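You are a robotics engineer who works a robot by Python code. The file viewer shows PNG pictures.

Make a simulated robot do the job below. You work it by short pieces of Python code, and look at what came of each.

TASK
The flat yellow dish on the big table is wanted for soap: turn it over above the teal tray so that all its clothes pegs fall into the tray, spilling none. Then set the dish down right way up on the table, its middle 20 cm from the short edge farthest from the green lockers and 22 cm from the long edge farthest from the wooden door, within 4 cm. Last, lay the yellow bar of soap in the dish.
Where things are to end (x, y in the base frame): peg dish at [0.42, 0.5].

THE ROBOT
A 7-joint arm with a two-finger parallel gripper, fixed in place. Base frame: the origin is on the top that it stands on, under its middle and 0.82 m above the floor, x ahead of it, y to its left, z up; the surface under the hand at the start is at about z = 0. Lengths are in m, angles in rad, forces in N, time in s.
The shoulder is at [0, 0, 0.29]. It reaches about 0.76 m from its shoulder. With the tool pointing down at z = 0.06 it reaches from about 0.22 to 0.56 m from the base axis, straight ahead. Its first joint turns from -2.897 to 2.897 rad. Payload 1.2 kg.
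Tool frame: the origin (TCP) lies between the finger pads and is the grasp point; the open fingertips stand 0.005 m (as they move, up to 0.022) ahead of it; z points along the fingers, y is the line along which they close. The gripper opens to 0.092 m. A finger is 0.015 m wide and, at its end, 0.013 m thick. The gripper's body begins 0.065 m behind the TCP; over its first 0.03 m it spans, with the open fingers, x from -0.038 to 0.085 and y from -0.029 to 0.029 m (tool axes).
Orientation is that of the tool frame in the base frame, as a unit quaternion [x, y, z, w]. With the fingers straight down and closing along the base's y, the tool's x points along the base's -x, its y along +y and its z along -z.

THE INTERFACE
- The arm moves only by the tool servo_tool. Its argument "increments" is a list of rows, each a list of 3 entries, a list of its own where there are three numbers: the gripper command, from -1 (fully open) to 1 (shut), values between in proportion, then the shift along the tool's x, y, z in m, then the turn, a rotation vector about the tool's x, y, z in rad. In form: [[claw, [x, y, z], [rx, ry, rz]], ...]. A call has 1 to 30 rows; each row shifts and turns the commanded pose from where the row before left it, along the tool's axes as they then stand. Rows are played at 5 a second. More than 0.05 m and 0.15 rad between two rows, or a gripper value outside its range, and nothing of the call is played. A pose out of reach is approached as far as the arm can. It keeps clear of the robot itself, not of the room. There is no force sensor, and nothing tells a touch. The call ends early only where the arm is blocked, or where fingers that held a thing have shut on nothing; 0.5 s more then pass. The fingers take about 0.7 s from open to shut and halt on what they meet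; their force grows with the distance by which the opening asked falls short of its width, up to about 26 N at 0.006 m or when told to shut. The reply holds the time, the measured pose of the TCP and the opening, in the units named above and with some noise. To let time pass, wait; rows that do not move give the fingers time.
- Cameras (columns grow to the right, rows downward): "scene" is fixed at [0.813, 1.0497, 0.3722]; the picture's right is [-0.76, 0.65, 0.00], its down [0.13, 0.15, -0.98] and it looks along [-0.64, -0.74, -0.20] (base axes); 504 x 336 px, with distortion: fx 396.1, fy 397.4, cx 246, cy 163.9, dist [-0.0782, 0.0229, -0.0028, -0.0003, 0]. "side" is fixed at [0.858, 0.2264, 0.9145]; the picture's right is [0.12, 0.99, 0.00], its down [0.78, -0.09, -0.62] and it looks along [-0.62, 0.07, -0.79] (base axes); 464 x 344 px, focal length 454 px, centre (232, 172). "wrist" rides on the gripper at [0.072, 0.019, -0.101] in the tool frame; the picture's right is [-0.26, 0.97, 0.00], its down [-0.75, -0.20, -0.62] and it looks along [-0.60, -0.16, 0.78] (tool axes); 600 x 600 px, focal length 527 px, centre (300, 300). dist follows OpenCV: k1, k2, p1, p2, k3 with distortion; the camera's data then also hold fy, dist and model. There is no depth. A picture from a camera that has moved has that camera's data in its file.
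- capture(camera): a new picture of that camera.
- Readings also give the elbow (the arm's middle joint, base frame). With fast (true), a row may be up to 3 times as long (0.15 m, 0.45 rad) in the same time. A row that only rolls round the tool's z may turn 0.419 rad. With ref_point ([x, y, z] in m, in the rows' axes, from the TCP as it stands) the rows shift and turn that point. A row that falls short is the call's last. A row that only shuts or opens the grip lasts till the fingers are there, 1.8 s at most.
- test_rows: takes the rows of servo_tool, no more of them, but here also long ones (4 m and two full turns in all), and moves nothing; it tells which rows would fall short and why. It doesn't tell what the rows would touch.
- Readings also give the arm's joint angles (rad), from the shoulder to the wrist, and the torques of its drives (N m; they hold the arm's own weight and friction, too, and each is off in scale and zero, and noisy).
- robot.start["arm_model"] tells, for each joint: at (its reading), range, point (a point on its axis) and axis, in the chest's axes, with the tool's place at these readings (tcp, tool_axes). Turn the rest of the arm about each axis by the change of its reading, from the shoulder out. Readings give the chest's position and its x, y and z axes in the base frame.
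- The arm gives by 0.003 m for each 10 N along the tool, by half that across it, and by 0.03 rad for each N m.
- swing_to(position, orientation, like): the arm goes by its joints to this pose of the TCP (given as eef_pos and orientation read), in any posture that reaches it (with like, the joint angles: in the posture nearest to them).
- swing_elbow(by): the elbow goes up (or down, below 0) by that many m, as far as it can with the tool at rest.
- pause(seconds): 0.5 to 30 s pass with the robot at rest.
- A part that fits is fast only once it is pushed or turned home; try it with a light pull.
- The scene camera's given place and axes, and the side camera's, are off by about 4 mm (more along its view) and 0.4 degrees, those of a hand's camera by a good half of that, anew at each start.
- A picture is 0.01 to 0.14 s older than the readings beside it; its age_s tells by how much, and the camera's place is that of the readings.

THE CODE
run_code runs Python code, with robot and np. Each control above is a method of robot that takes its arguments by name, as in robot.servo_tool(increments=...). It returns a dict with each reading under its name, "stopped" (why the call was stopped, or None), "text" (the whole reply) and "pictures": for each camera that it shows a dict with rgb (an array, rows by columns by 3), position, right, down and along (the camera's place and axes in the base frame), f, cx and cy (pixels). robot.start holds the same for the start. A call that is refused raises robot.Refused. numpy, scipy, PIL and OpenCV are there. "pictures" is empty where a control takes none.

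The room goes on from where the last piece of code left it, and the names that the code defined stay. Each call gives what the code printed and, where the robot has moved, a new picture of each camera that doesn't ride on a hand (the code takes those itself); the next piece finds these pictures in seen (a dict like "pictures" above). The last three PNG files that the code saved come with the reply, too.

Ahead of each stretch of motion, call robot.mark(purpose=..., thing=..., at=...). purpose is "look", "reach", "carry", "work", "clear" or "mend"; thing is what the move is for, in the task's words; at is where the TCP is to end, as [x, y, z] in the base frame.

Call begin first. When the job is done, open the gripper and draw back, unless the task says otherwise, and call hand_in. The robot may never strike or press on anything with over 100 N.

Request:
begin()

```text
The code runs in /workdir/runs/start0.
time_s: 0.0
eef_pos: [0.164, 0.2658, 0.3888]
orientation: [0.0, 1.0, 0.0, 0.0]
gripper_width: 0.0919
joint angles: [-1.038, 0.035, -0.021, 1.625, -0.009, 1.482, 1.026]
joint torques: [-0.07, -4.67, -0.14, -3.67, 0.02, 0.0, 0.01]
elbow: [0.0192, 0.0331, 0.5793]
chest position: [-0.0007, 0.0009, 0.2895]
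chest axes: [[1.0, 0.0004, 0.0], [-0.0004, 1.0, 0.0], [0.0, 0.0, 1.0]]
at 0 s; pictures: scene, side
```

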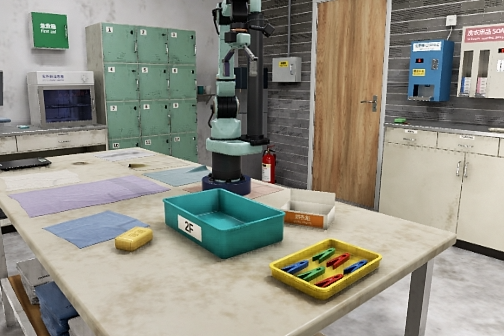

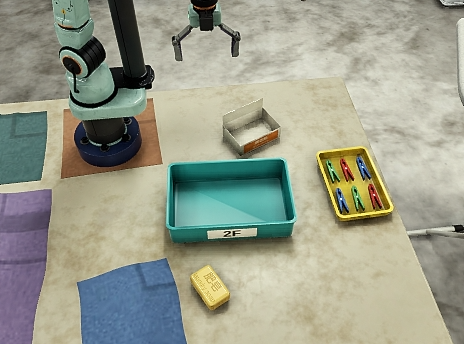

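```python
import cv2, json
from PIL import Image
s=robot.start
print(s.keys())
print(s['arm_model'])
for k,v in s['pictures'].items(): print(k,{a:b for a,b in v.items() if a!='rgb'})
P={}
for c in ['scene','side','wrist']:
    r=robot.capture(camera=c); P[c]=r['pictures'][c]
    im=Image.fromarray(P[c]['rgb']); k=3 if c!='wrist' else 2
    im.resize((im.width*k,im.height*k),Image.LANCZOS).save(c+'.png')
print({a:b for a,b in P['wrist'].items() if a!='rgb'})
print(r['text'])
```

```text
dict_keys(['stopped', 'text', 'time_s', 'eef_pos', 'orientation', 'gripper_width', 'joint angles', 'joint torques', 'elbow', 'chest position', 'chest axes', 'pictures', 'arm_model'])
{'at': [-1.03795, 0.03438, -0.02112, 1.6249, -0.00942, 1.48248, 1.02573], 'range': [[-2.86234, 2.86234], [-1.46608, 2.05949], [-2.56563, 2.56563], [0.03491, 2.56563], [-1.46608, 1.46608], [-2.00713, 2.00713], [-3.00197, 3.00197]], 'point': [[0.0, 0.0, -0.1], [0.0, 0.0, 0.0], [0.0015, 0.0026, 0.087], [0.0208, 0.0341, 0.2888], [0.1354, 0.2193, 0.2996], [0.1633, 0.2653, 0.2949], [0.1633, 0.2653, 0.2249]], 'axis': [[0.0, 0.0, -1.0], [-0.8613, 0.5081, 0.0], [0.0175, 0.0296, 0.9994], [-0.8504, 0.5261, -0.0007], [-0.0459, -0.0755, -0.9961], [-0.8553, 0.5181, 0.0001], [-0.0001, 0.0, -1.0]], 'slides': [False, False, False, False, False, False, False], 'tcp': [0.1633, 0.2653, 0.0989], 'tool_axes': [[-1.0, -0.0004, 0.0001], [-0.0004, 1.0, 0.0], [-0.0001, 0.0, -1.0]]}
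scene {'position': array([0.813 , 1.0497, 0.3722]), 'right': array([-0.7589,  0.6512,  0.    ]), 'down': array([ 0.1291,  0.1504, -0.9802]), 'along': array([-0.6383, -0.7439, -0.1982]), 'f': 396.1, 'cx': 246.0, 'cy': 163.9, 'fy': 397.4, 'dist': array([-0.0782,  0.0229, -0.0028, -0.0003,  0.    ]), 'model': 'radial', 'age_s': 0.091}
wrist {'position': array([0.0928, 0.2845, 0.49  ]), 'right': array([2.610e-01, 9.654e-01, 7.000e-04]), 'down': array([ 0.753 , -0.204 ,  0.6256]), 'along': array([ 0.6041, -0.1628, -0.7802]), 'f': 526.8, 'cx': 300.0, 'cy': 300.0, 'age_s': 0.049}
side {'position': array([0.858 , 0.2264, 0.9145]), 'right': array([0.1168, 0.9932, 0.    ]), 'down': array([ 0.7796, -0.0917, -0.6195]), 'along': array([-0.6153,  0.0724, -0.785 ]), 'f': 454.1, 'cx': 232.0, 'cy': 172.0, 'age_s': 0.094}
{'position': array([0.0928, 0.2845, 0.49  ]), 'right': array([2.610e-01, 9.654e-01, 7.000e-04]), 'down': array([ 0.753 , -0.204 ,  0.6256]), 'along': array([ 0.6041, -0.1628, -0.7802]), 'f': 526.8, 'cx': 300.0, 'cy': 300.0, 'age_s': 0.049}
taken
at 0 s; pictures: scene.png, side.png, wrist.png
```

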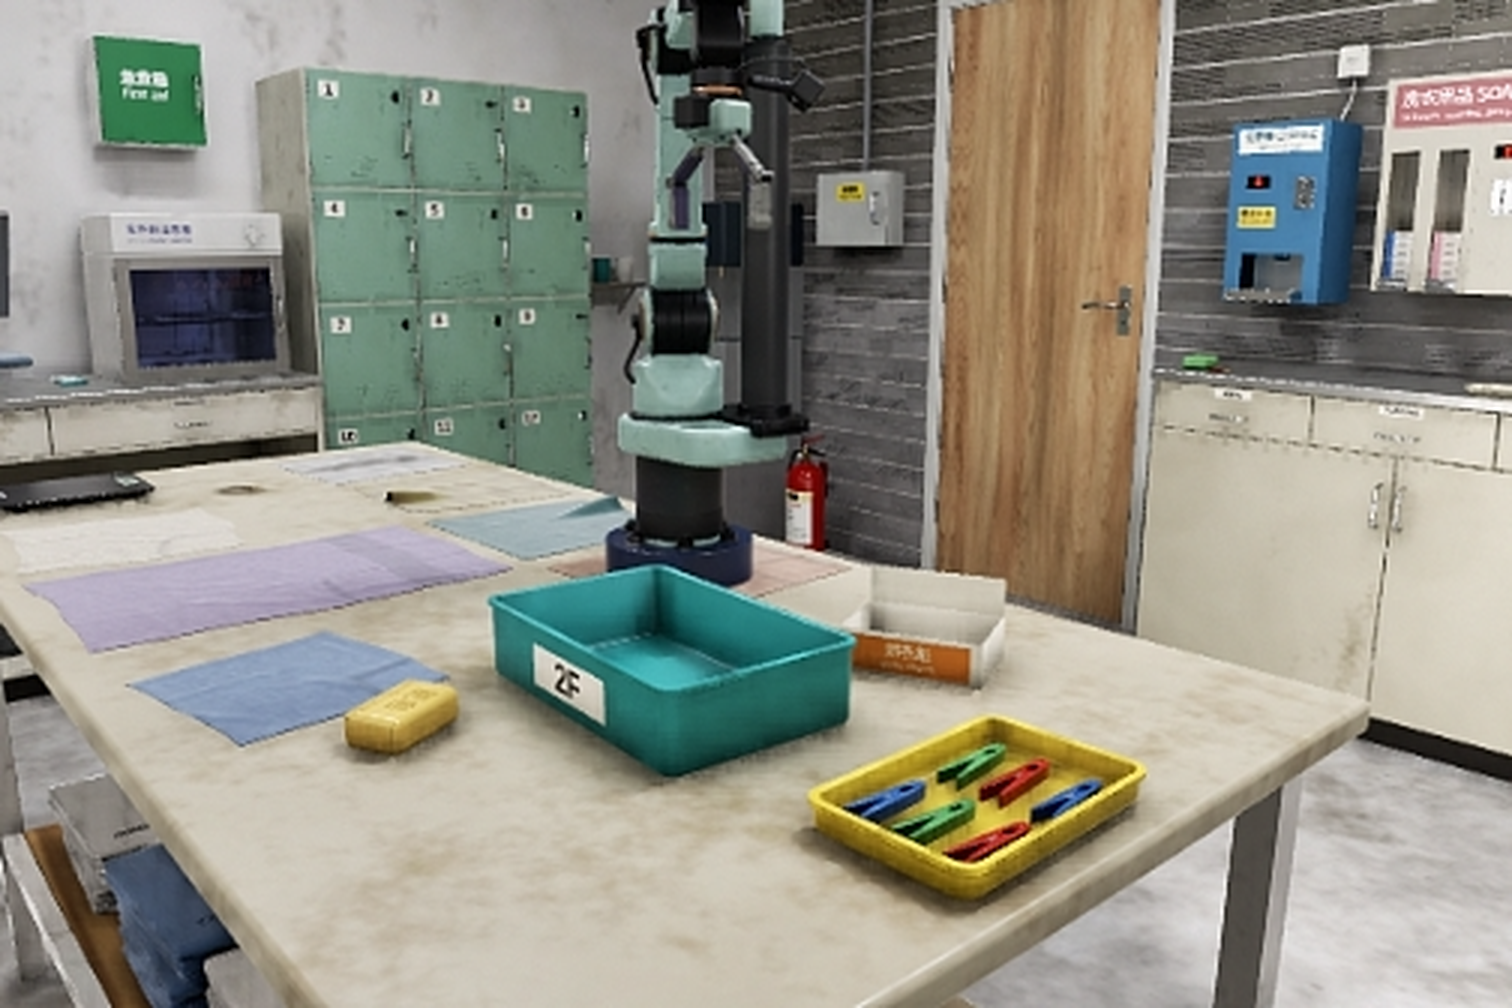

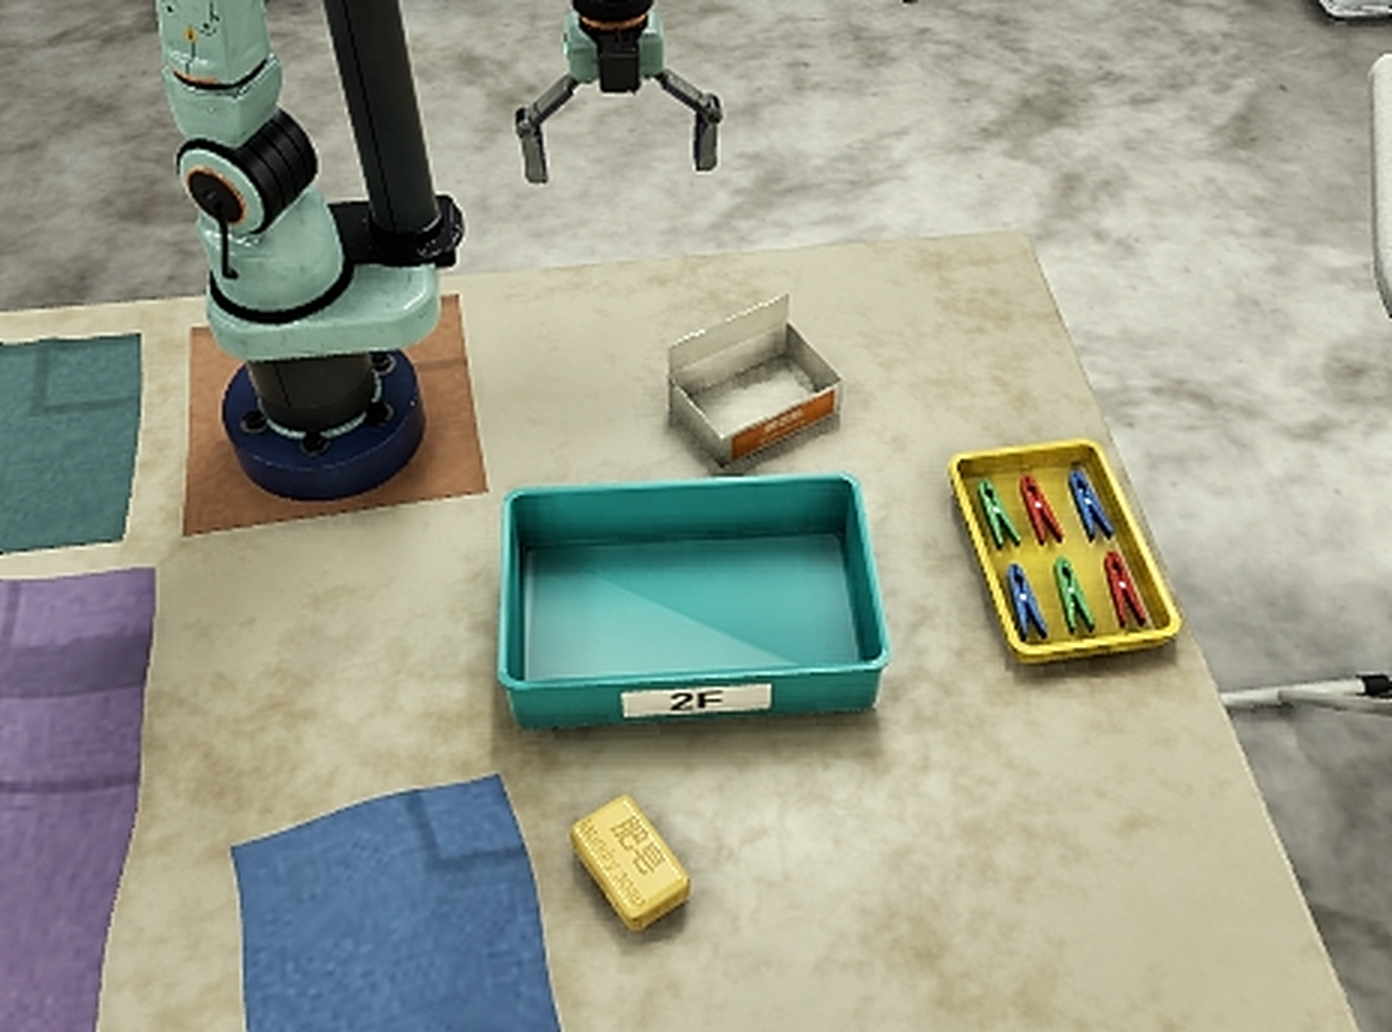

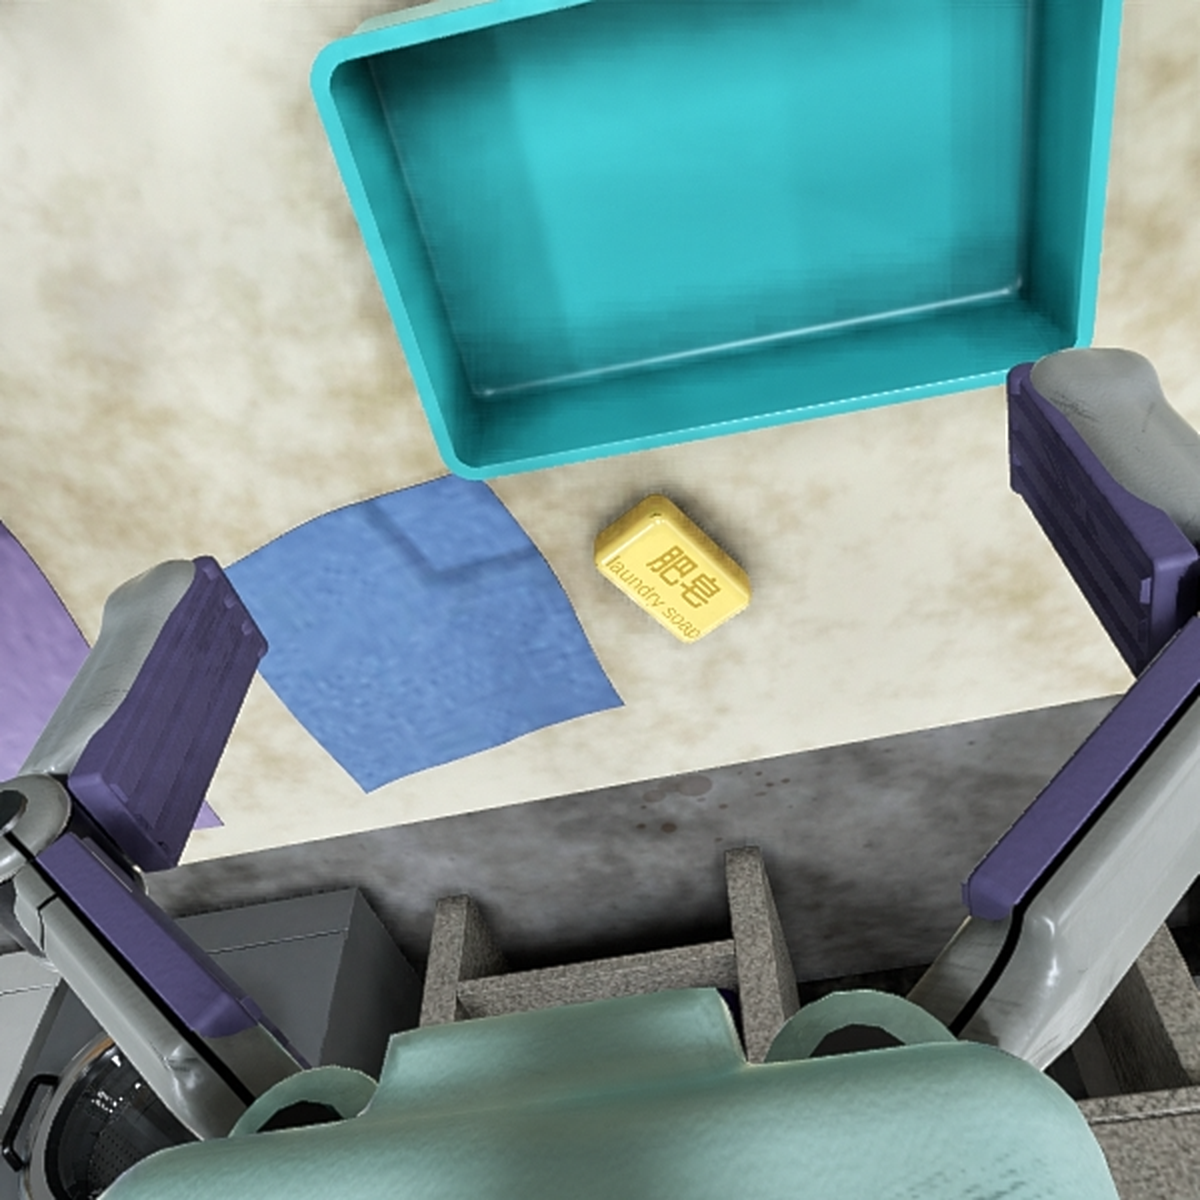

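```python
from scipy.spatial.transform import Rotation as Rot
from scipy.optimize import least_squares
def K_(c): return np.array([[c['f'],0,c['cx']],[0,c.get('fy',c['f']),c['cy']],[0,0,1.]])
def Rc(c): return np.array([c['right'],c['down'],c['along']])
def ray(c,uv):
    d=np.array(c.get('dist',np.zeros(5)),float)
    p=cv2.undistortPoints(np.array([[uv]],float),K_(c),d)[0,0]
    v=Rc(c).T@np.array([p[0],p[1],1]); return v/np.linalg.norm(v)
def onz(c,uv,z=0):
    v=ray(c,uv); o=np.array(c['position']); return o+v*(z-o[2])/v[2]
def proj(c,X):
    X=np.atleast_2d(np.array(X,float)); Y=(X-c['position'])@Rc(c).T
    d=np.array(c.get('dist',np.zeros(5)),float)
    return cv2.projectPoints(Y,np.zeros(3),np.zeros(3),K_(c),d)[0][:,0]
def tri(obs):
    A=np.zeros((3,3));b=np.zeros(3)
    for c,uv in obs:
        v=ray(c,uv);M=np.eye(3)-np.outer(v,v);A+=M;b+=M@c['position']
    X=np.linalg.solve(A,b)
    return X,[np.round(proj(c,X)[0]-uv,1) for c,uv in obs]
def crop(c,x0,y0,x1,y1,k,name,pts=None,step=10,lines=None):
    im=cv2.resize(np.ascontiguousarray(c['rgb'][y0:y1,x0:x1]),None,fx=k,fy=k,interpolation=cv2.INTER_CUBIC)
    f=lambda u,v:(int(round((u-x0+.5)*k-.5)),int(round((v-y0+.5)*k-.5)))
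    for u in range((x0+step-1)//step*step,x1,step):
        x=f(u,0)[0]; cv2.line(im,(x,0),(x,8),(255,0,0),1); cv2.putText(im,str(u),(x-12,20),0,.4,(255,0,0),1)
    for v in range((y0+step-1)//step*step,y1,step):
        y=f(0,v)[1]; cv2.line(im,(0,y),(8,y),(255,0,0),1); cv2.putText(im,str(v),(10,y+4),0,.4,(255,0,0),1)
    if pts is not None:
        for u,v in pts: cv2.circle(im,f(u,v),3,(255,0,255),-1)
    if lines is not None:
        for L in lines:
            q=np.array([f(u,v) for u,v in L],np.int32); cv2.polylines(im,[q],True,(255,0,255),1,cv2.LINE_AA)
    Image.fromarray(im).save(name)
def avg(cam,n=6):
    ps=[robot.capture(camera=cam)['pictures'][cam] for i in range(n)]
    c=dict(ps[0]); c['rgb']=np.mean([p['rgb'].astype(float) for p in ps],0).round().astype(np.uint8); return c
for c in P: P[c]=avg(c)
crop(P['side'],305,135,410,230,11,'a.png')
crop(P['scene'],260,228,390,310,10,'b.png')
np.set_printoptions(precision=4,suppress=True)
f3=lambda u,v:((u+.5)/3-.5,(v+.5)/3-.5)
f2=lambda u,v:((u+.5)/2-.5,(v+.5)/2-.5)
print('table', [onz(P['side'],f3(*p)) for p in [(1025,232),(1215,690),(1355,1030),(0,310)]])
print('table', [onz(P['scene'],f3(*p)) for p in [(1368,702),(880,1000),(310,1000),(0,625)]])
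print('table', [onz(P['wrist'],f2(*p)) for p in [(185,865),(1120,695)]])
for a,b in [((510,492),(660,566)),((855,477),(853,637)),((885,663),(668,688)),((503,685),(490,598))]:
    print('tray',tri([(P['side'],f3(*a)),(P['scene'],f3(*b))]))
for a,b in [((953,458),(987,717)),((1095,442),(1144,768)),((1178,635),(975,873)),((1018,655),(810,797))]:
    print('dish',tri([(P['side'],f3(*a)),(P['scene'],f3(*b))]))
```

```text
table [array([-0.1889,  0.6879, -0.    ]), array([0.3583, 0.6906, 0.    ]), array([ 0.6197,  0.6912, -0.    ]), array([-0.1924, -0.332 ,  0.    ])]
table [array([-0.2047,  0.6896,  0.    ]), array([0.4105, 0.6914, 0.    ]), array([0.6345, 0.5041, 0.    ]), array([ 0.6489, -0.317 ,  0.    ])]
table [array([ 0.6353, -0.1829, -0.    ]), array([0.6347, 0.4842, 0.    ])]
tray (array([0.1532, 0.1599, 0.0749]), [array([ 0.4, -1.4]), array([-0.9,  0.7])])
tray (array([0.1723, 0.4359, 0.0771]), [array([ 0.4, -1.2]), array([-1. ,  0.8])])
tray (array([0.3455, 0.4249, 0.0747]), [array([ 0.4, -1.6]), array([-1.4,  1. ])])
tray (array([0.3315, 0.1489, 0.0746]), [array([ 0.4, -1.7]), array([-1.2,  0.8])])
dish (array([0.1247, 0.5341, 0.0293]), [array([ 0.1, -0.4]), array([-0.3,  0.3])])
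dish (array([0.1185, 0.6622, 0.0281]), [array([ 0.4, -0.9]), array([-0.9,  0.8])])
dish (array([0.3151, 0.6703, 0.0244]), [array([ 0.6, -2. ]), array([-2.2,  1.8])])
dish (array([0.32  , 0.5402, 0.0262]), [array([ 0.5, -1.9]), array([-1.8,  1.4])])
at 0 s; pictures: a.png, b.png
```

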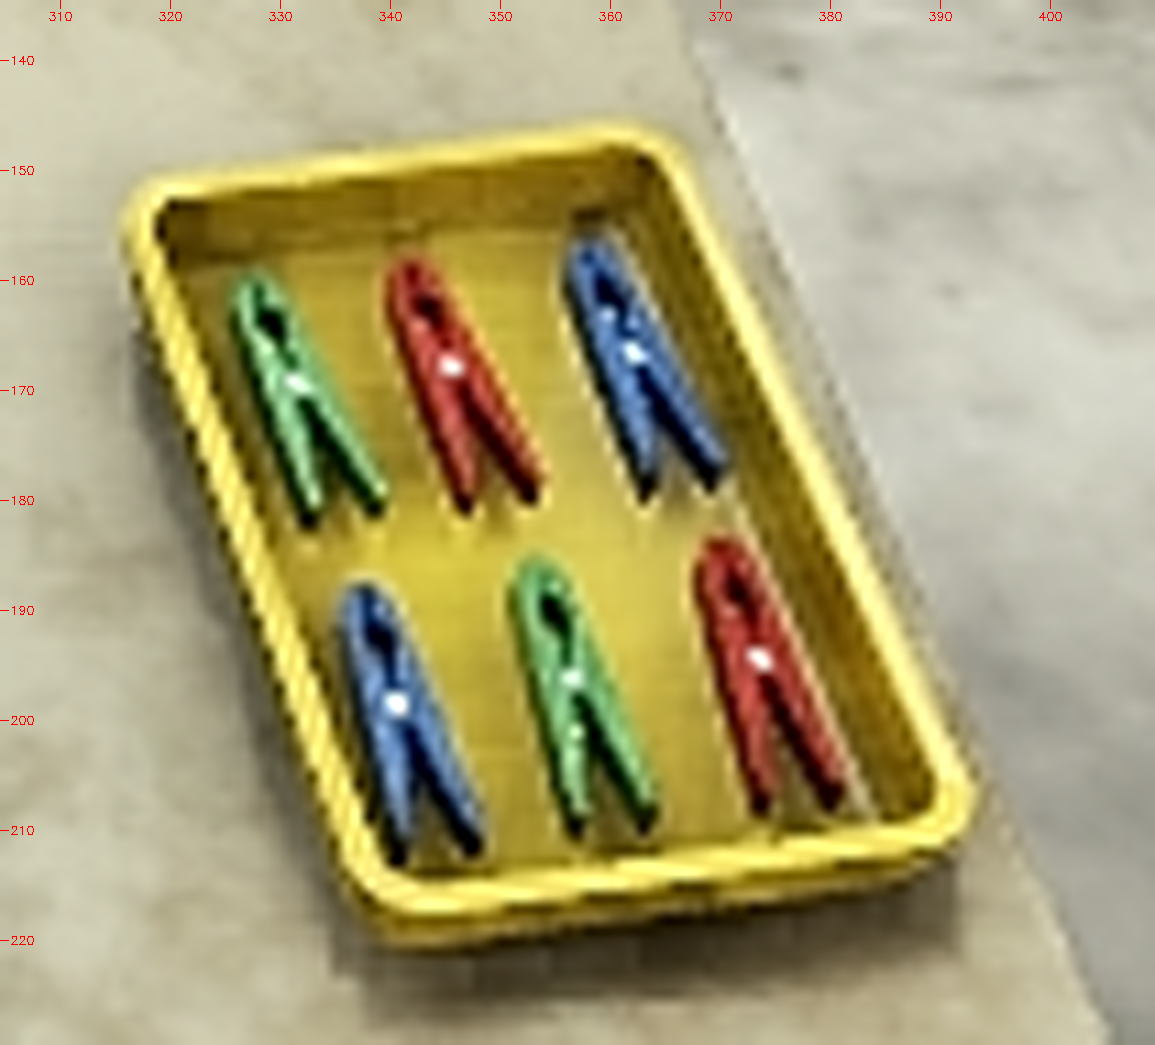

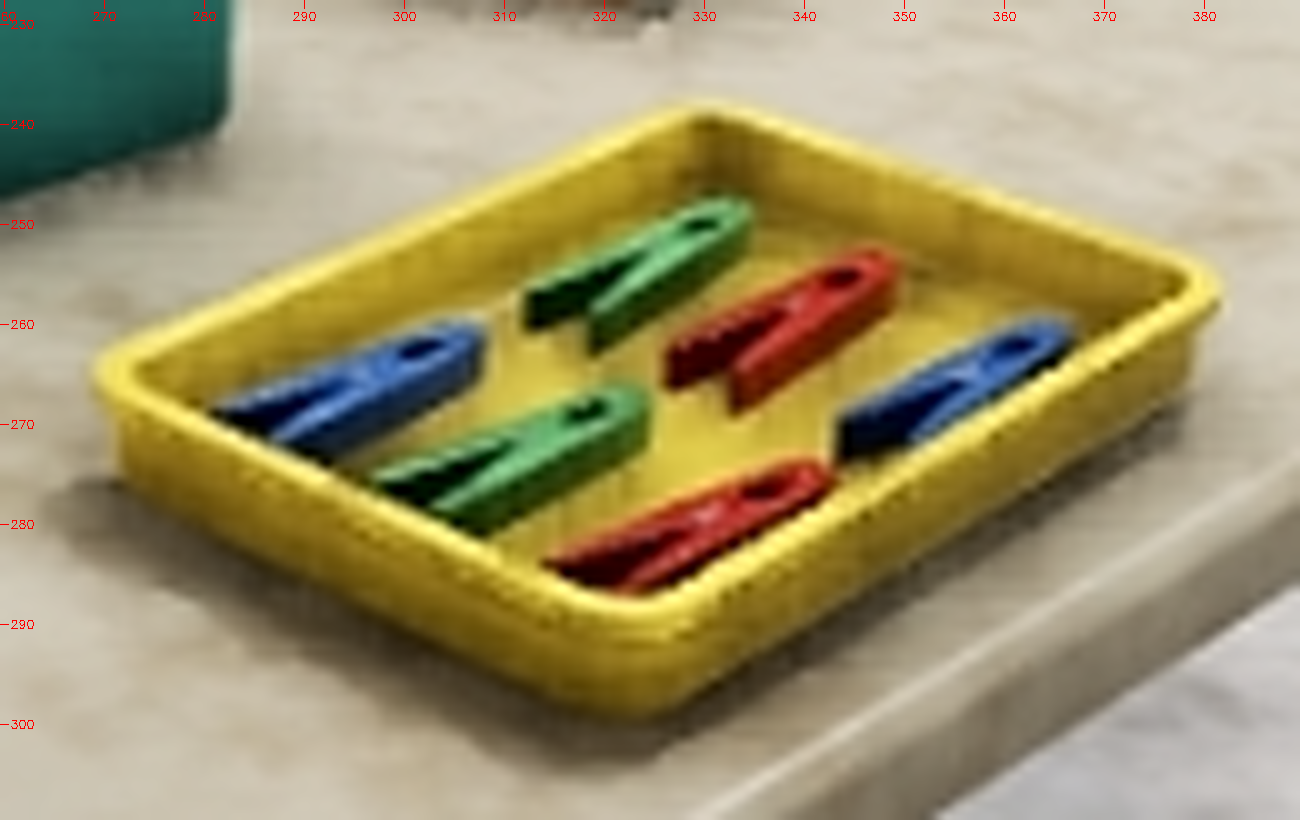

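```python
AM=s['arm_model']; q0=np.array(AM['at']); QR=np.array(AM['range']); PT=np.array(AM['point']); AX=np.array(AM['axis']); AX/=np.linalg.norm(AX,axis=1)[:,None]
CH=np.array([0,0,0.29]); TCP0=np.array(AM['tcp']); R0=np.array(AM['tool_axes']).T
def rv(a,t):
    K=np.array([[0,-a[2],a[1]],[a[2],0,-a[0]],[-a[1],a[0],0]]); return np.eye(3)+np.sin(t)*K+(1-np.cos(t))*K@K
def fk(q):
    R=np.eye(3);p=np.zeros(3);pts=[];axs=[]
    for i in range(7):
        pts.append(R@PT[i]+p+CH);axs.append(R@AX[i])
        Ri=rv(AX[i],q[i]-q0[i]); p=p+R@(PT[i]-Ri@PT[i]); R=R@Ri
    return R@TCP0+p+CH,R@R0,np.array(pts),np.array(axs)
print(fk(np.zeros(7)))
crop(P['scene'],190,0,300,110,9,'a.png')
crop(P['side'],160,0,300,170,7,'b.png')
S,C,W=P['side'],P['scene'],P['wrist']
for nm,a,b in [('flap r',(788,294),(1005,580)),('flap l',(668,346),(873,566)),('box fr',(841,380),(980,648)),('box br',(787,322),(1004,615))]:
    print(nm,tri([(S,f3(*a)),(C,f3(*b))]))
print('box fl',onz(S,f3(724,439),0.04))
for nm,a,b in [('g',(331.5,169.3),(324,253.5)),('r',(345.5,167.8),(339,258.5)),('b',(362,166.5),(356.5,265.5)),('b2',(340.5,198.3),(295.5,266)),('g2',(356.5,196),(312,272.5)),('r2',(373.5,194.5),(330,279.5))]:
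    print(nm,tri([(S,a),(C,b)]))
print('heads',[onz(S,p,0.012) for p in [(327.3,159),(341.5,157.7),(358,156)]])
print('rim',[onz(S,p,0.027) for p in [(341,148),(341,150.4)]])
print('soap',tri([(S,f3(632,852)),(C,f3(402,704)),(W,f2(675,577))]))
r=robot.test_rows(increments=[[-1,[0,0.1,0.1],[0,0,0]]]); print(r)
```

```text
(array([-0.0001, -0.    ,  1.046 ]), array([[ 1.    ,  0.0001, -0.0001],
       [-0.0001,  1.    , -0.    ],
       [ 0.0001,  0.    ,  1.    ]]), array([[ 0.    ,  0.    ,  0.19  ],
       [ 0.    ,  0.    ,  0.29  ],
       [ 0.    ,  0.    ,  0.3771],
       [ 0.03  ,  0.    ,  0.58  ],
       [-0.    ,  0.    ,  0.796 ],
       [-0.0001, -0.    ,  0.85  ],
       [-0.0001, -0.    ,  0.92  ]]), array([[ 0.    ,  0.    , -1.    ],
       [ 0.0001,  1.    ,  0.    ],
       [ 0.    , -0.    ,  1.    ],
       [ 0.0001,  1.    ,  0.    ],
       [ 1.    , -0.0001,  0.    ],
       [ 0.0001,  1.    ,  0.    ],
       [-0.0001, -0.    ,  1.    ]]))
flap r (array([-0.046 ,  0.4167,  0.0783]), [array([ 0.5, -1.3]), array([-1. ,  0.9])])
flap l (array([0.0071, 0.3023, 0.0781]), [array([ 0.5, -1.3]), array([-0.9,  0.8])])
box fr (array([0.0324, 0.453 , 0.0416]), [array([ 0.3, -0.8]), array([-0.6,  0.6])])
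box br (array([-0.0453,  0.4175,  0.0452]), [array([ 0.6, -1.4]), array([-1.1,  1. ])])
box fl [0.0907 0.34   0.04  ]
g (array([0.1741, 0.5608, 0.0169]), [array([ 0.1, -0.4]), array([-0.3,  0.3])])
r (array([0.1725, 0.598 , 0.017 ]), [array([ 0.3, -0.7]), array([-0.7,  0.6])])
b (array([0.1729, 0.6411, 0.0167]), [array([ 0.3, -0.8]), array([-0.8,  0.7])])
b2 (array([0.2636, 0.5601, 0.0163]), [array([ 0.1, -0.4]), array([-0.4,  0.3])])
g2 (array([0.2612, 0.6005, 0.0164]), [array([ 0.2, -0.6]), array([-0.6,  0.5])])
r2 (array([0.2613, 0.6429, 0.0176]), [array([ 0.3, -0.9]), array([-1. ,  0.8])])
heads [array([0.1368, 0.5598, 0.012 ]), array([0.1368, 0.5975, 0.012 ]), array([0.1362, 0.6417, 0.012 ])]
rim [array([0.1165, 0.5988, 0.027 ]), array([0.1246, 0.5966, 0.027 ])]
soap (array([0.4499, 0.2294, 0.0284]), [array([ 0.2, -1.1]), array([0.8, 1.5]), array([-1.5,  3.9])])
{'stopped': None, 'text': 'every row is in reach', 'every row is in reach': '', 'pictures': {}}
at 0 s; pictures: scene, side, a.png, b.png
```

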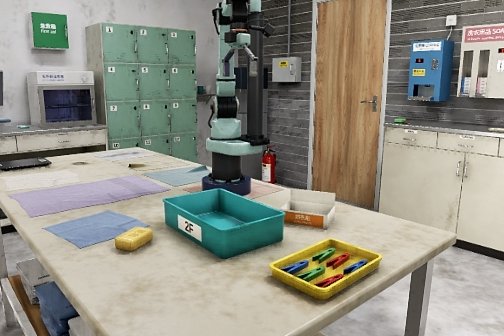

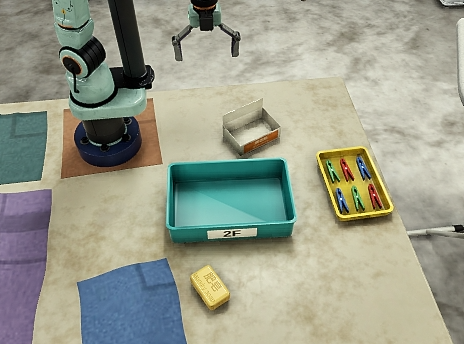

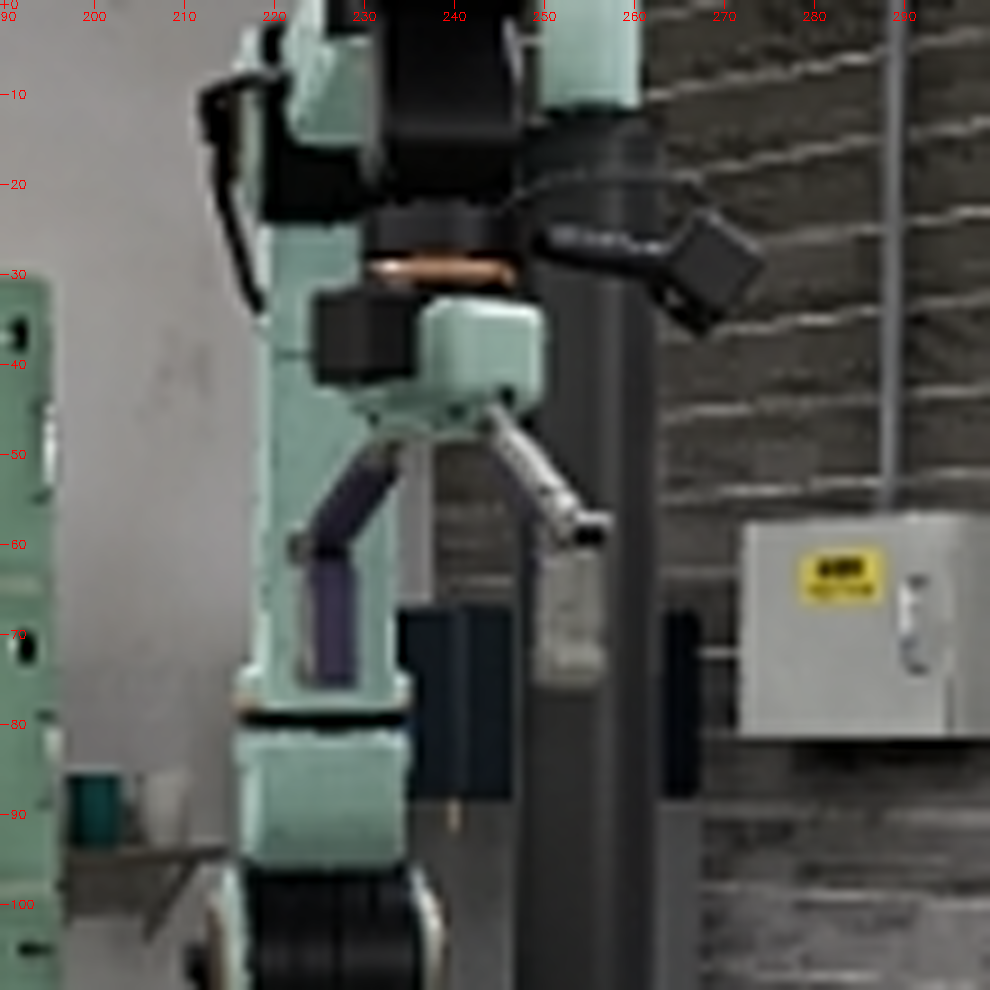

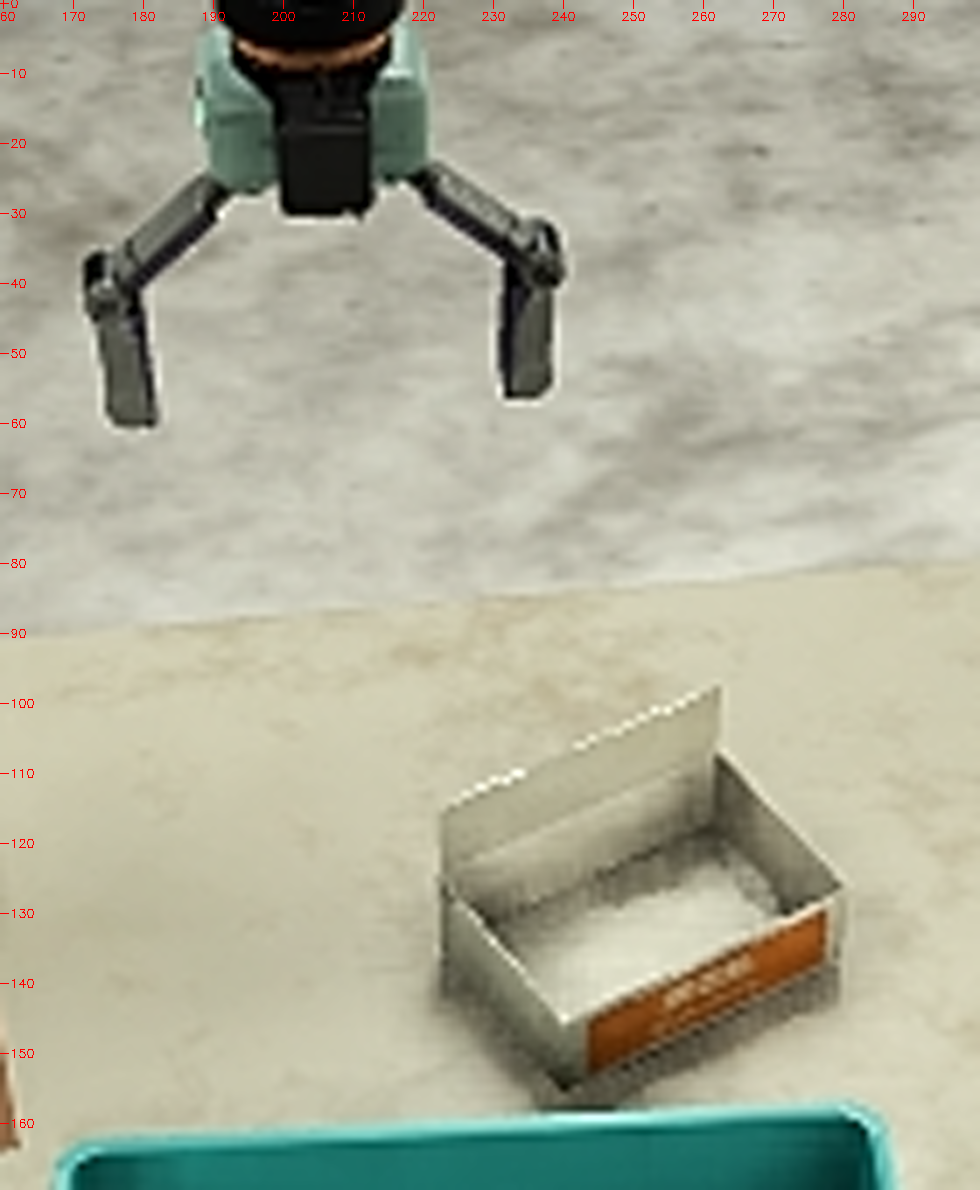

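```python
D=np.radians
def Rz(a): return rv([0,0,1],a)
def Ry(a): return rv([0,1,0],a)
def Rx(a): return rv([1,0,0],a)
def swivel(pts):
    u=pts[5]-CH;u/=np.linalg.norm(u); up=np.array([0,0,1.])-u[2]*u; up/=np.linalg.norm(up); e=pts[3]-CH
    return np.arctan2(e@np.cross(u,up),e@up)
def ik(p,R,qi,sw=None,w=0.003):
    def f(q):
        P_,R_,pts,_=fk(q)
        r=[P_-p,0.2*Rot.from_matrix(R_@R.T).as_rotvec(),w*0.1*(q-qi)]
        if sw is not None: r.append([0.01*(swivel(pts)-sw)])
        return np.concatenate(r)
    o=least_squares(f,np.clip(qi,QR[:,0]+1e-3,QR[:,1]-1e-3),bounds=(QR[:,0],QR[:,1]),max_nfev=80)
    return o.x,np.linalg.norm(o.fun[:6])
def grasp_local(t,top,yo=0.012,zlow=0.008):
    z=np.array([0,np.sin(t),-np.cos(t)]); up=np.array([0,np.cos(t),np.sin(t)]); x=up if top else -up
    R=np.array([x,np.cross(z,x),z]).T
    p=np.array([-0.098,yo,zlow])+0.0075*up-0.022*z
    return p,R
DC=np.array([0.219,0.602,0]);DY=D(2)
for top,j7 in [(1,-2.9),(1,2.8),(0,0)]:
  for t in [45,55]:
    pl,Rl=grasp_local(D(t),top)
    for nm,c,y in [('grasp',DC,DY),('place',np.array([0.415,0.495,0]),D(-42))]:
      for sw in [-60,-30,0,30,60]:
        q,e=ik(c+Rz(y)@pl,Rz(y)@Rl,np.array([-1.3,1.2,0,1,0,0.2,j7]),D(sw))
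        print(top,j7,t,nm,sw,q.round(2),round(e,4),fk(q)[2][3].round(2))
```

```text
1 -2.9 45 grasp -60 [-1.77  1.55 -1.18  1.13 -0.77 -0.47 -2.5 ] 0.0 [-0.03  0.29  0.28]
1 -2.9 45 grasp -30 [-1.59  1.34 -0.66  1.17 -0.57 -0.23 -2.91] 0.0 [0.01 0.29 0.33]
1 -2.9 45 grasp 0 [-1.54  1.31 -0.53  1.18 -0.51 -0.18 -3.  ] 0.0003 [0.03 0.29 0.34]
1 -2.9 45 grasp 30 [-1.53  1.31 -0.53  1.18 -0.51 -0.18 -3.  ] 0.0007 [0.03 0.29 0.34]
1 -2.9 45 grasp 60 [-1.53  1.31 -0.52  1.17 -0.51 -0.18 -3.  ] 0.0011 [0.03 0.29 0.34]
1 -2.9 45 place -60 [-1.39  1.63 -1.19  0.76 -0.51 -0.01 -1.91] 0.0 [0.08 0.28 0.26]
1 -2.9 45 place -30 [-1.27  1.46 -0.57  0.82 -0.17  0.15 -2.47] 0.0 [0.1  0.27 0.3 ]
1 -2.9 45 place 0 [-1.08  1.41  0.02  0.82  0.19  0.14 -3.  ] 0.0 [0.14 0.26 0.31]
1 -2.9 45 place 30 [-1.08  1.41  0.02  0.82  0.19  0.14 -3.  ] 0.0003 [0.14 0.26 0.31]
1 -2.9 45 place 60 [-1.08  1.41  0.02  0.82  0.19  0.14 -3.  ] 0.0006 [0.14 0.26 0.31]
1 -2.9 55 grasp -60 [-1.81  1.57 -1.1   1.28 -0.61 -0.71 -2.52] 0.0 [-0.04  0.29  0.28]
1 -2.9 55 grasp -30 [-1.6   1.36 -0.62  1.29 -0.52 -0.51 -2.96] 0.0 [0.01 0.29 0.33]
1 -2.9 55 grasp 0 [-1.57  1.34 -0.58  1.29 -0.5  -0.5  -3.  ] 0.0004 [0.02 0.29 0.33]
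1 -2.9 55 grasp 30 [-1.57  1.34 -0.57  1.29 -0.5  -0.49 -3.  ] 0.0008 [0.02 0.29 0.33]
1 -2.9 55 grasp 60 [-1.57  1.34 -0.57  1.29 -0.5  -0.49 -3.  ] 0.0012 [0.02 0.29 0.33]
1 -2.9 55 place -60 [-1.49  1.61 -1.04  0.99 -0.22 -0.17 -2.01] 0.0 [0.05 0.29 0.26]
1 -2.9 55 place -30 [-1.32  1.44 -0.5   1.    0.02 -0.13 -2.51] 0.0 [0.09 0.28 0.3 ]
1 -2.9 55 place 0 [-1.08  1.39  0.07  0.99  0.25 -0.19 -3.  ] 0.0 [0.14 0.26 0.31]
1 -2.9 55 place 30 [-1.08  1.39  0.07  0.99  0.25 -0.19 -3.  ] 0.0003 [0.14 0.26 0.31]
1 -2.9 55 place 60 [-1.08  1.39  0.07  0.99  0.25 -0.19 -3.  ] 0.0006 [0.14 0.26 0.31]
1 2.8 45 grasp -60 [-1.36  1.25 -0.16  1.2  -0.32 -0.09  3.  ] 0.0006 [0.06 0.28 0.35]
1 2.8 45 grasp -30 [-1.36  1.25 -0.15  1.2  -0.32 -0.09  3.  ] 0.0003 [0.07 0.28 0.35]
1 2.8 45 grasp 0 [-1.31  1.24 -0.06  1.21 -0.27 -0.07  2.94] 0.0 [0.07 0.27 0.36]
1 2.8 45 grasp 30 [-1.01  1.31  0.55  1.21  0.1  -0.04  2.48] 0.0 [0.14 0.25 0.34]
1 2.8 45 grasp 60 [-0.81  1.53  1.1   1.19  0.44 -0.14  2.03] 0.0 [0.18 0.23 0.29]
1 2.8 45 place -60 [-0.99  1.44  0.33  0.78  0.37  0.09  3.  ] 0.001 [0.15 0.25 0.3 ]
1 2.8 45 place -30 [-0.98  1.43  0.33  0.78  0.37  0.09  3.  ] 0.0006 [0.15 0.25 0.3 ]
1 2.8 45 place 0 [-0.98  1.43  0.33  0.79  0.37  0.09  3.  ] 0.0002 [0.15 0.25 0.3 ]
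1 2.8 45 place 30 [-0.88  1.5   0.72  0.74  0.54 -0.04  2.67] 0.0 [0.17 0.24 0.29]
1 2.8 45 place 60 [-0.77  1.65  1.29  0.69  0.69 -0.32  2.17] 0.0 [0.19 0.22 0.26]
1 2.8 55 grasp -60 [-1.39  1.28 -0.24  1.31 -0.4  -0.4   3.  ] 0.0007 [0.06 0.28 0.35]
1 2.8 55 grasp -30 [-1.38  1.28 -0.23  1.31 -0.4  -0.4   3.  ] 0.0003 [0.06 0.28 0.35]
1 2.8 55 grasp 0 [-1.3   1.26 -0.08  1.31 -0.34 -0.36  2.88] 0.0 [0.08 0.27 0.35]
1 2.8 55 grasp 30 [-0.98  1.33  0.49  1.32 -0.09 -0.29  2.44] 0.0 [0.15 0.25 0.33]
1 2.8 55 grasp 60 [-0.75  1.55  1.    1.32  0.17 -0.3   2.  ] 0.0 [0.2  0.22 0.28]
1 2.8 55 place -60 [-0.94  1.42  0.38  0.97  0.35 -0.25  3.  ] 0.0009 [0.16 0.24 0.31]
1 2.8 55 place -30 [-0.94  1.42  0.38  0.97  0.36 -0.25  3.  ] 0.0005 [0.16 0.24 0.31]
1 2.8 55 place 0 [-0.94  1.42  0.38  0.97  0.36 -0.25  3.  ] 0.0002 [0.16 0.24 0.31]
1 2.8 55 place 30 [-0.85  1.47  0.62  0.96  0.42 -0.32  2.79] 0.0 [0.18 0.23 0.3 ]
1 2.8 55 place 60 [-0.69  1.63  1.12  0.95  0.5  -0.51  2.31] 0.0 [0.21 0.2  0.26]
0 0 45 grasp -60 [-1.77  1.55 -1.18  1.13 -0.77 -0.47  0.65] 0.0 [-0.03  0.29  0.28]
0 0 45 grasp -30 [-1.59  1.34 -0.66  1.17 -0.57 -0.23  0.23] 0.0 [0.01 0.29 0.33]
0 0 45 grasp 0 [-1.31  1.24 -0.06  1.21 -0.27 -0.07 -0.2 ] 0.0 [0.07 0.27 0.36]
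0 0 45 grasp 30 [-1.01  1.31  0.55  1.21  0.1  -0.04 -0.66] 0.0 [0.14 0.25 0.34]
0 0 45 grasp 60 [-0.81  1.53  1.1   1.19  0.44 -0.14 -1.11] 0.0 [0.18 0.23 0.29]
0 0 45 place -60 [-1.39  1.63 -1.19  0.76 -0.51 -0.01  1.23] 0.0 [0.08 0.28 0.26]
0 0 45 place -30 [-1.27  1.46 -0.57  0.82 -0.17  0.15  0.67] 0.0 [0.1  0.27 0.3 ]
0 0 45 place 0 [-1.06  1.41  0.08  0.81  0.23  0.13  0.08] 0.0 [0.14 0.26 0.31]
0 0 45 place 30 [-0.88  1.5   0.72  0.75  0.54 -0.04 -0.48] 0.0 [0.17 0.24 0.29]
0 0 45 place 60 [-0.77  1.65  1.29  0.69  0.69 -0.32 -0.97] 0.0 [0.19 0.22 0.26]
0 0 55 grasp -60 [-1.81  1.57 -1.1   1.28 -0.61 -0.71  0.63] 0.0 [-0.04  0.29  0.28]
0 0 55 grasp -30 [-1.6   1.36 -0.62  1.29 -0.52 -0.51  0.18] 0.0 [0.01 0.29 0.33]
0 0 55 grasp 0 [-1.3   1.26 -0.08  1.31 -0.34 -0.36 -0.26] 0.0 [0.08 0.27 0.35]
0 0 55 grasp 30 [-0.98  1.33  0.49  1.32 -0.09 -0.29 -0.7 ] 0.0 [0.15 0.25 0.33]
0 0 55 grasp 60 [-0.75  1.55  1.    1.32  0.17 -0.3  -1.14] 0.0 [0.2  0.22 0.28]
0 0 55 place -60 [-1.49  1.61 -1.04  0.99 -0.22 -0.17  1.13] 0.0 [0.05 0.29 0.26]
0 0 55 place -30 [-1.32  1.44 -0.5   1.    0.02 -0.13  0.63] 0.0 [0.09 0.28 0.3 ]
0 0 55 place 0 [-1.08  1.39  0.07  0.99  0.25 -0.19  0.13] 0.0 [0.14 0.26 0.31]
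0 0 55 place 30 [-0.85  1.47  0.62  0.96  0.42 -0.32 -0.35] 0.0 [0.18 0.23 0.3 ]
0 0 55 place 60 [-0.69  1.63  1.12  0.95  0.5  -0.51 -0.83] 0.0 [0.21 0.2  0.26]
at 0 s; pictures: none, as the robot has not moved
```

```python
TC=np.array([0.2506,0.2924,0]);TY=D(-3.4);TH=np.array([0.094,0.1445]);TZ=0.076
BC=np.array([0.0215,0.378,0]);BY=D(26);BH=np.array([0.045,0.064])
def rrect(c,yaw,h,z,r=0.016,n=5):
    o=[]
    for k,(sx,sy) in enumerate([(1,1),(-1,1),(-1,-1),(1,-1)]):
        for a in np.linspace(0,np.pi/2,n)+k*np.pi/2:
            o.append([sx*(h[0]-r)+r*np.cos(a),sy*(h[1]-r)+r*np.sin(a),z])
    return np.array(o)@Rz(yaw).T+c
def sd2(X,c,yaw,h,r=0.014):
    L=np.abs(((X-c)@Rz(yaw))[:,:2])-(h-r)
    return np.linalg.norm(np.maximum(L,0),axis=1)+np.minimum(L.max(1),0)-r
def comb(a,b): return np.hypot(np.maximum(a,0),np.maximum(b,0))+np.minimum(np.maximum(a,b),0)
def d_tray(X): return comb(np.abs(sd2(X,TC,TY,TH)+0.005)-0.005,X[:,2]-TZ)
def d_box(X): return np.minimum(comb(sd2(X,BC,BY,BH,0.001),X[:,2]-0.045),comb(sd2(X,BC+Rz(BY)@np.array([-0.045,0,0]),BY,np.array([0.003,0.064]),0.001),X[:,2]-0.08))
HS=np.array([[0.083,0.022,-0.115,0.021],[0.05,0.013,-0.125,0.014],[0,0.012,-0.08,0.027],[0,-0.012,-0.08,0.027],[-0.026,0,-0.083,0.02],[0,0,-0.115,0.03],[0,0,-0.15,0.035],[0,0,-0.196,0.05],[0,0,-0.04,0.02]])
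def hand_clear(p,R):
    X=HS[:,:3]@R.T+p
    return min(d_tray(X)-HS[:,3]),min(d_box(X)-HS[:,3]),min(X[:,2]-HS[:,3])
DH=np.array([0.102,0.069]);DZ=0.027
def dense(L,n=6): return np.concatenate([np.linspace(a,b,n,endpoint=False) for a,b in zip(L,np.roll(L,-1,0))])
DPTS=np.concatenate([dense(rrect(np.zeros(3),0,DH,DZ)),dense(rrect(np.zeros(3),0,DH-0.004,0))])
crop(S,150,135,410,260,5,'a.png',lines=[proj(S,rrect(TC,TY,TH,TZ)),proj(S,rrect(DC,DY,DH,DZ))],step=20)
p_,R_=np.array(s['eef_pos']),Rot.from_quat(s['orientation']).as_matrix()
circ=[proj(C,[X+r*(np.cos(a)*C['right']+np.sin(a)*C['down']) for a in np.linspace(0,6.28,24)]) for X,r in zip(HS[:,:3]@R_.T+p_,HS[:,3])]
crop(C,150,0,400,310,4,'b.png',lines=[proj(C,rrect(TC,TY,TH,TZ)),proj(C,rrect(DC,DY,DH,DZ)),proj(C,rrect(BC,BY,BH,0.043,0.001))]+circ,step=20)
crop(W,100,0,600,350,2,'c.png',lines=[proj(W,rrect(TC,TY,TH,TZ))],step=50)
for t in [30,35,40,45,50,55]:
    pl,Rl=grasp_local(D(t),0)
    p=DC+Rz(DY)@pl;R=Rz(DY)@Rl
    print('t',t,'grasp',np.round(hand_clear(p,R),3),'reach',np.linalg.norm(p-0.196*R[:,2]-CH).round(3))
    for y in [-35,-40,-45,-50,-55,-60]:
        c=np.array([0.41,0.495,0]);p=c+Rz(D(y))@pl;R=Rz(D(y))@Rl
        print('   ',y,np.round(hand_clear(p,R)[0],3),'dish',d_tray(DPTS@Rz(D(y)).T+c).min().round(3),'reach',np.linalg.norm(p-0.196*R[:,2]-CH).round(3))
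```

```text
t 30 grasp [0.056 0.063 0.045] reach 0.531
    -35 0.008 dish 0.024 reach 0.559
    -40 0.022 dish 0.023 reach 0.569
    -45 0.036 dish 0.022 reach 0.579
    -50 0.051 dish 0.024 reach 0.589
    -55 0.065 dish 0.021 reach 0.6
    -60 0.08 dish 0.018 reach 0.611
t 35 grasp [0.051 0.055 0.043] reach 0.517
    -35 -0.0 dish 0.024 reach 0.545
    -40 0.015 dish 0.023 reach 0.554
    -45 0.03 dish 0.022 reach 0.565
    -50 0.045 dish 0.024 reach 0.576
    -55 0.06 dish 0.021 reach 0.587
    -60 0.076 dish 0.018 reach 0.599
t 40 grasp [0.048 0.048 0.04 ] reach 0.505
    -35 -0.005 dish 0.024 reach 0.532
    -40 0.01 dish 0.023 reach 0.542
    -45 0.026 dish 0.022 reach 0.552
    -50 0.041 dish 0.024 reach 0.564
    -55 0.057 dish 0.021 reach 0.576
    -60 0.073 dish 0.018 reach 0.588
t 45 grasp [0.046 0.044 0.03 ] reach 0.494
    -35 -0.009 dish 0.024 reach 0.521
    -40 0.007 dish 0.023 reach 0.53
    -45 0.022 dish 0.022 reach 0.541
    -50 0.038 dish 0.024 reach 0.553
    -55 0.054 dish 0.021 reach 0.566
    -60 0.067 dish 0.018 reach 0.579
t 50 grasp [0.039 0.043 0.017] reach 0.485
    -35 -0.011 dish 0.024 reach 0.511
    -40 0.004 dish 0.023 reach 0.521
    -45 0.02 dish 0.022 reach 0.532
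    -50 0.035 dish 0.024 reach 0.545
    -55 0.043 dish 0.021 reach 0.558
    -60 0.052 dish 0.018 reach 0.572
t 55 grasp [0.024 0.042 0.004] reach 0.479
    -35 -0.013 dish 0.024 reach 0.504
    -40 0.003 dish 0.023 reach 0.514
    -45 0.014 dish 0.022 reach 0.525
    -50 0.019 dish 0.024 reach 0.538
    -55 0.027 dish 0.021 reach 0.551
    -60 0.037 dish 0.018 reach 0.566
at 0 s; pictures: a.png, b.png, c.png
```

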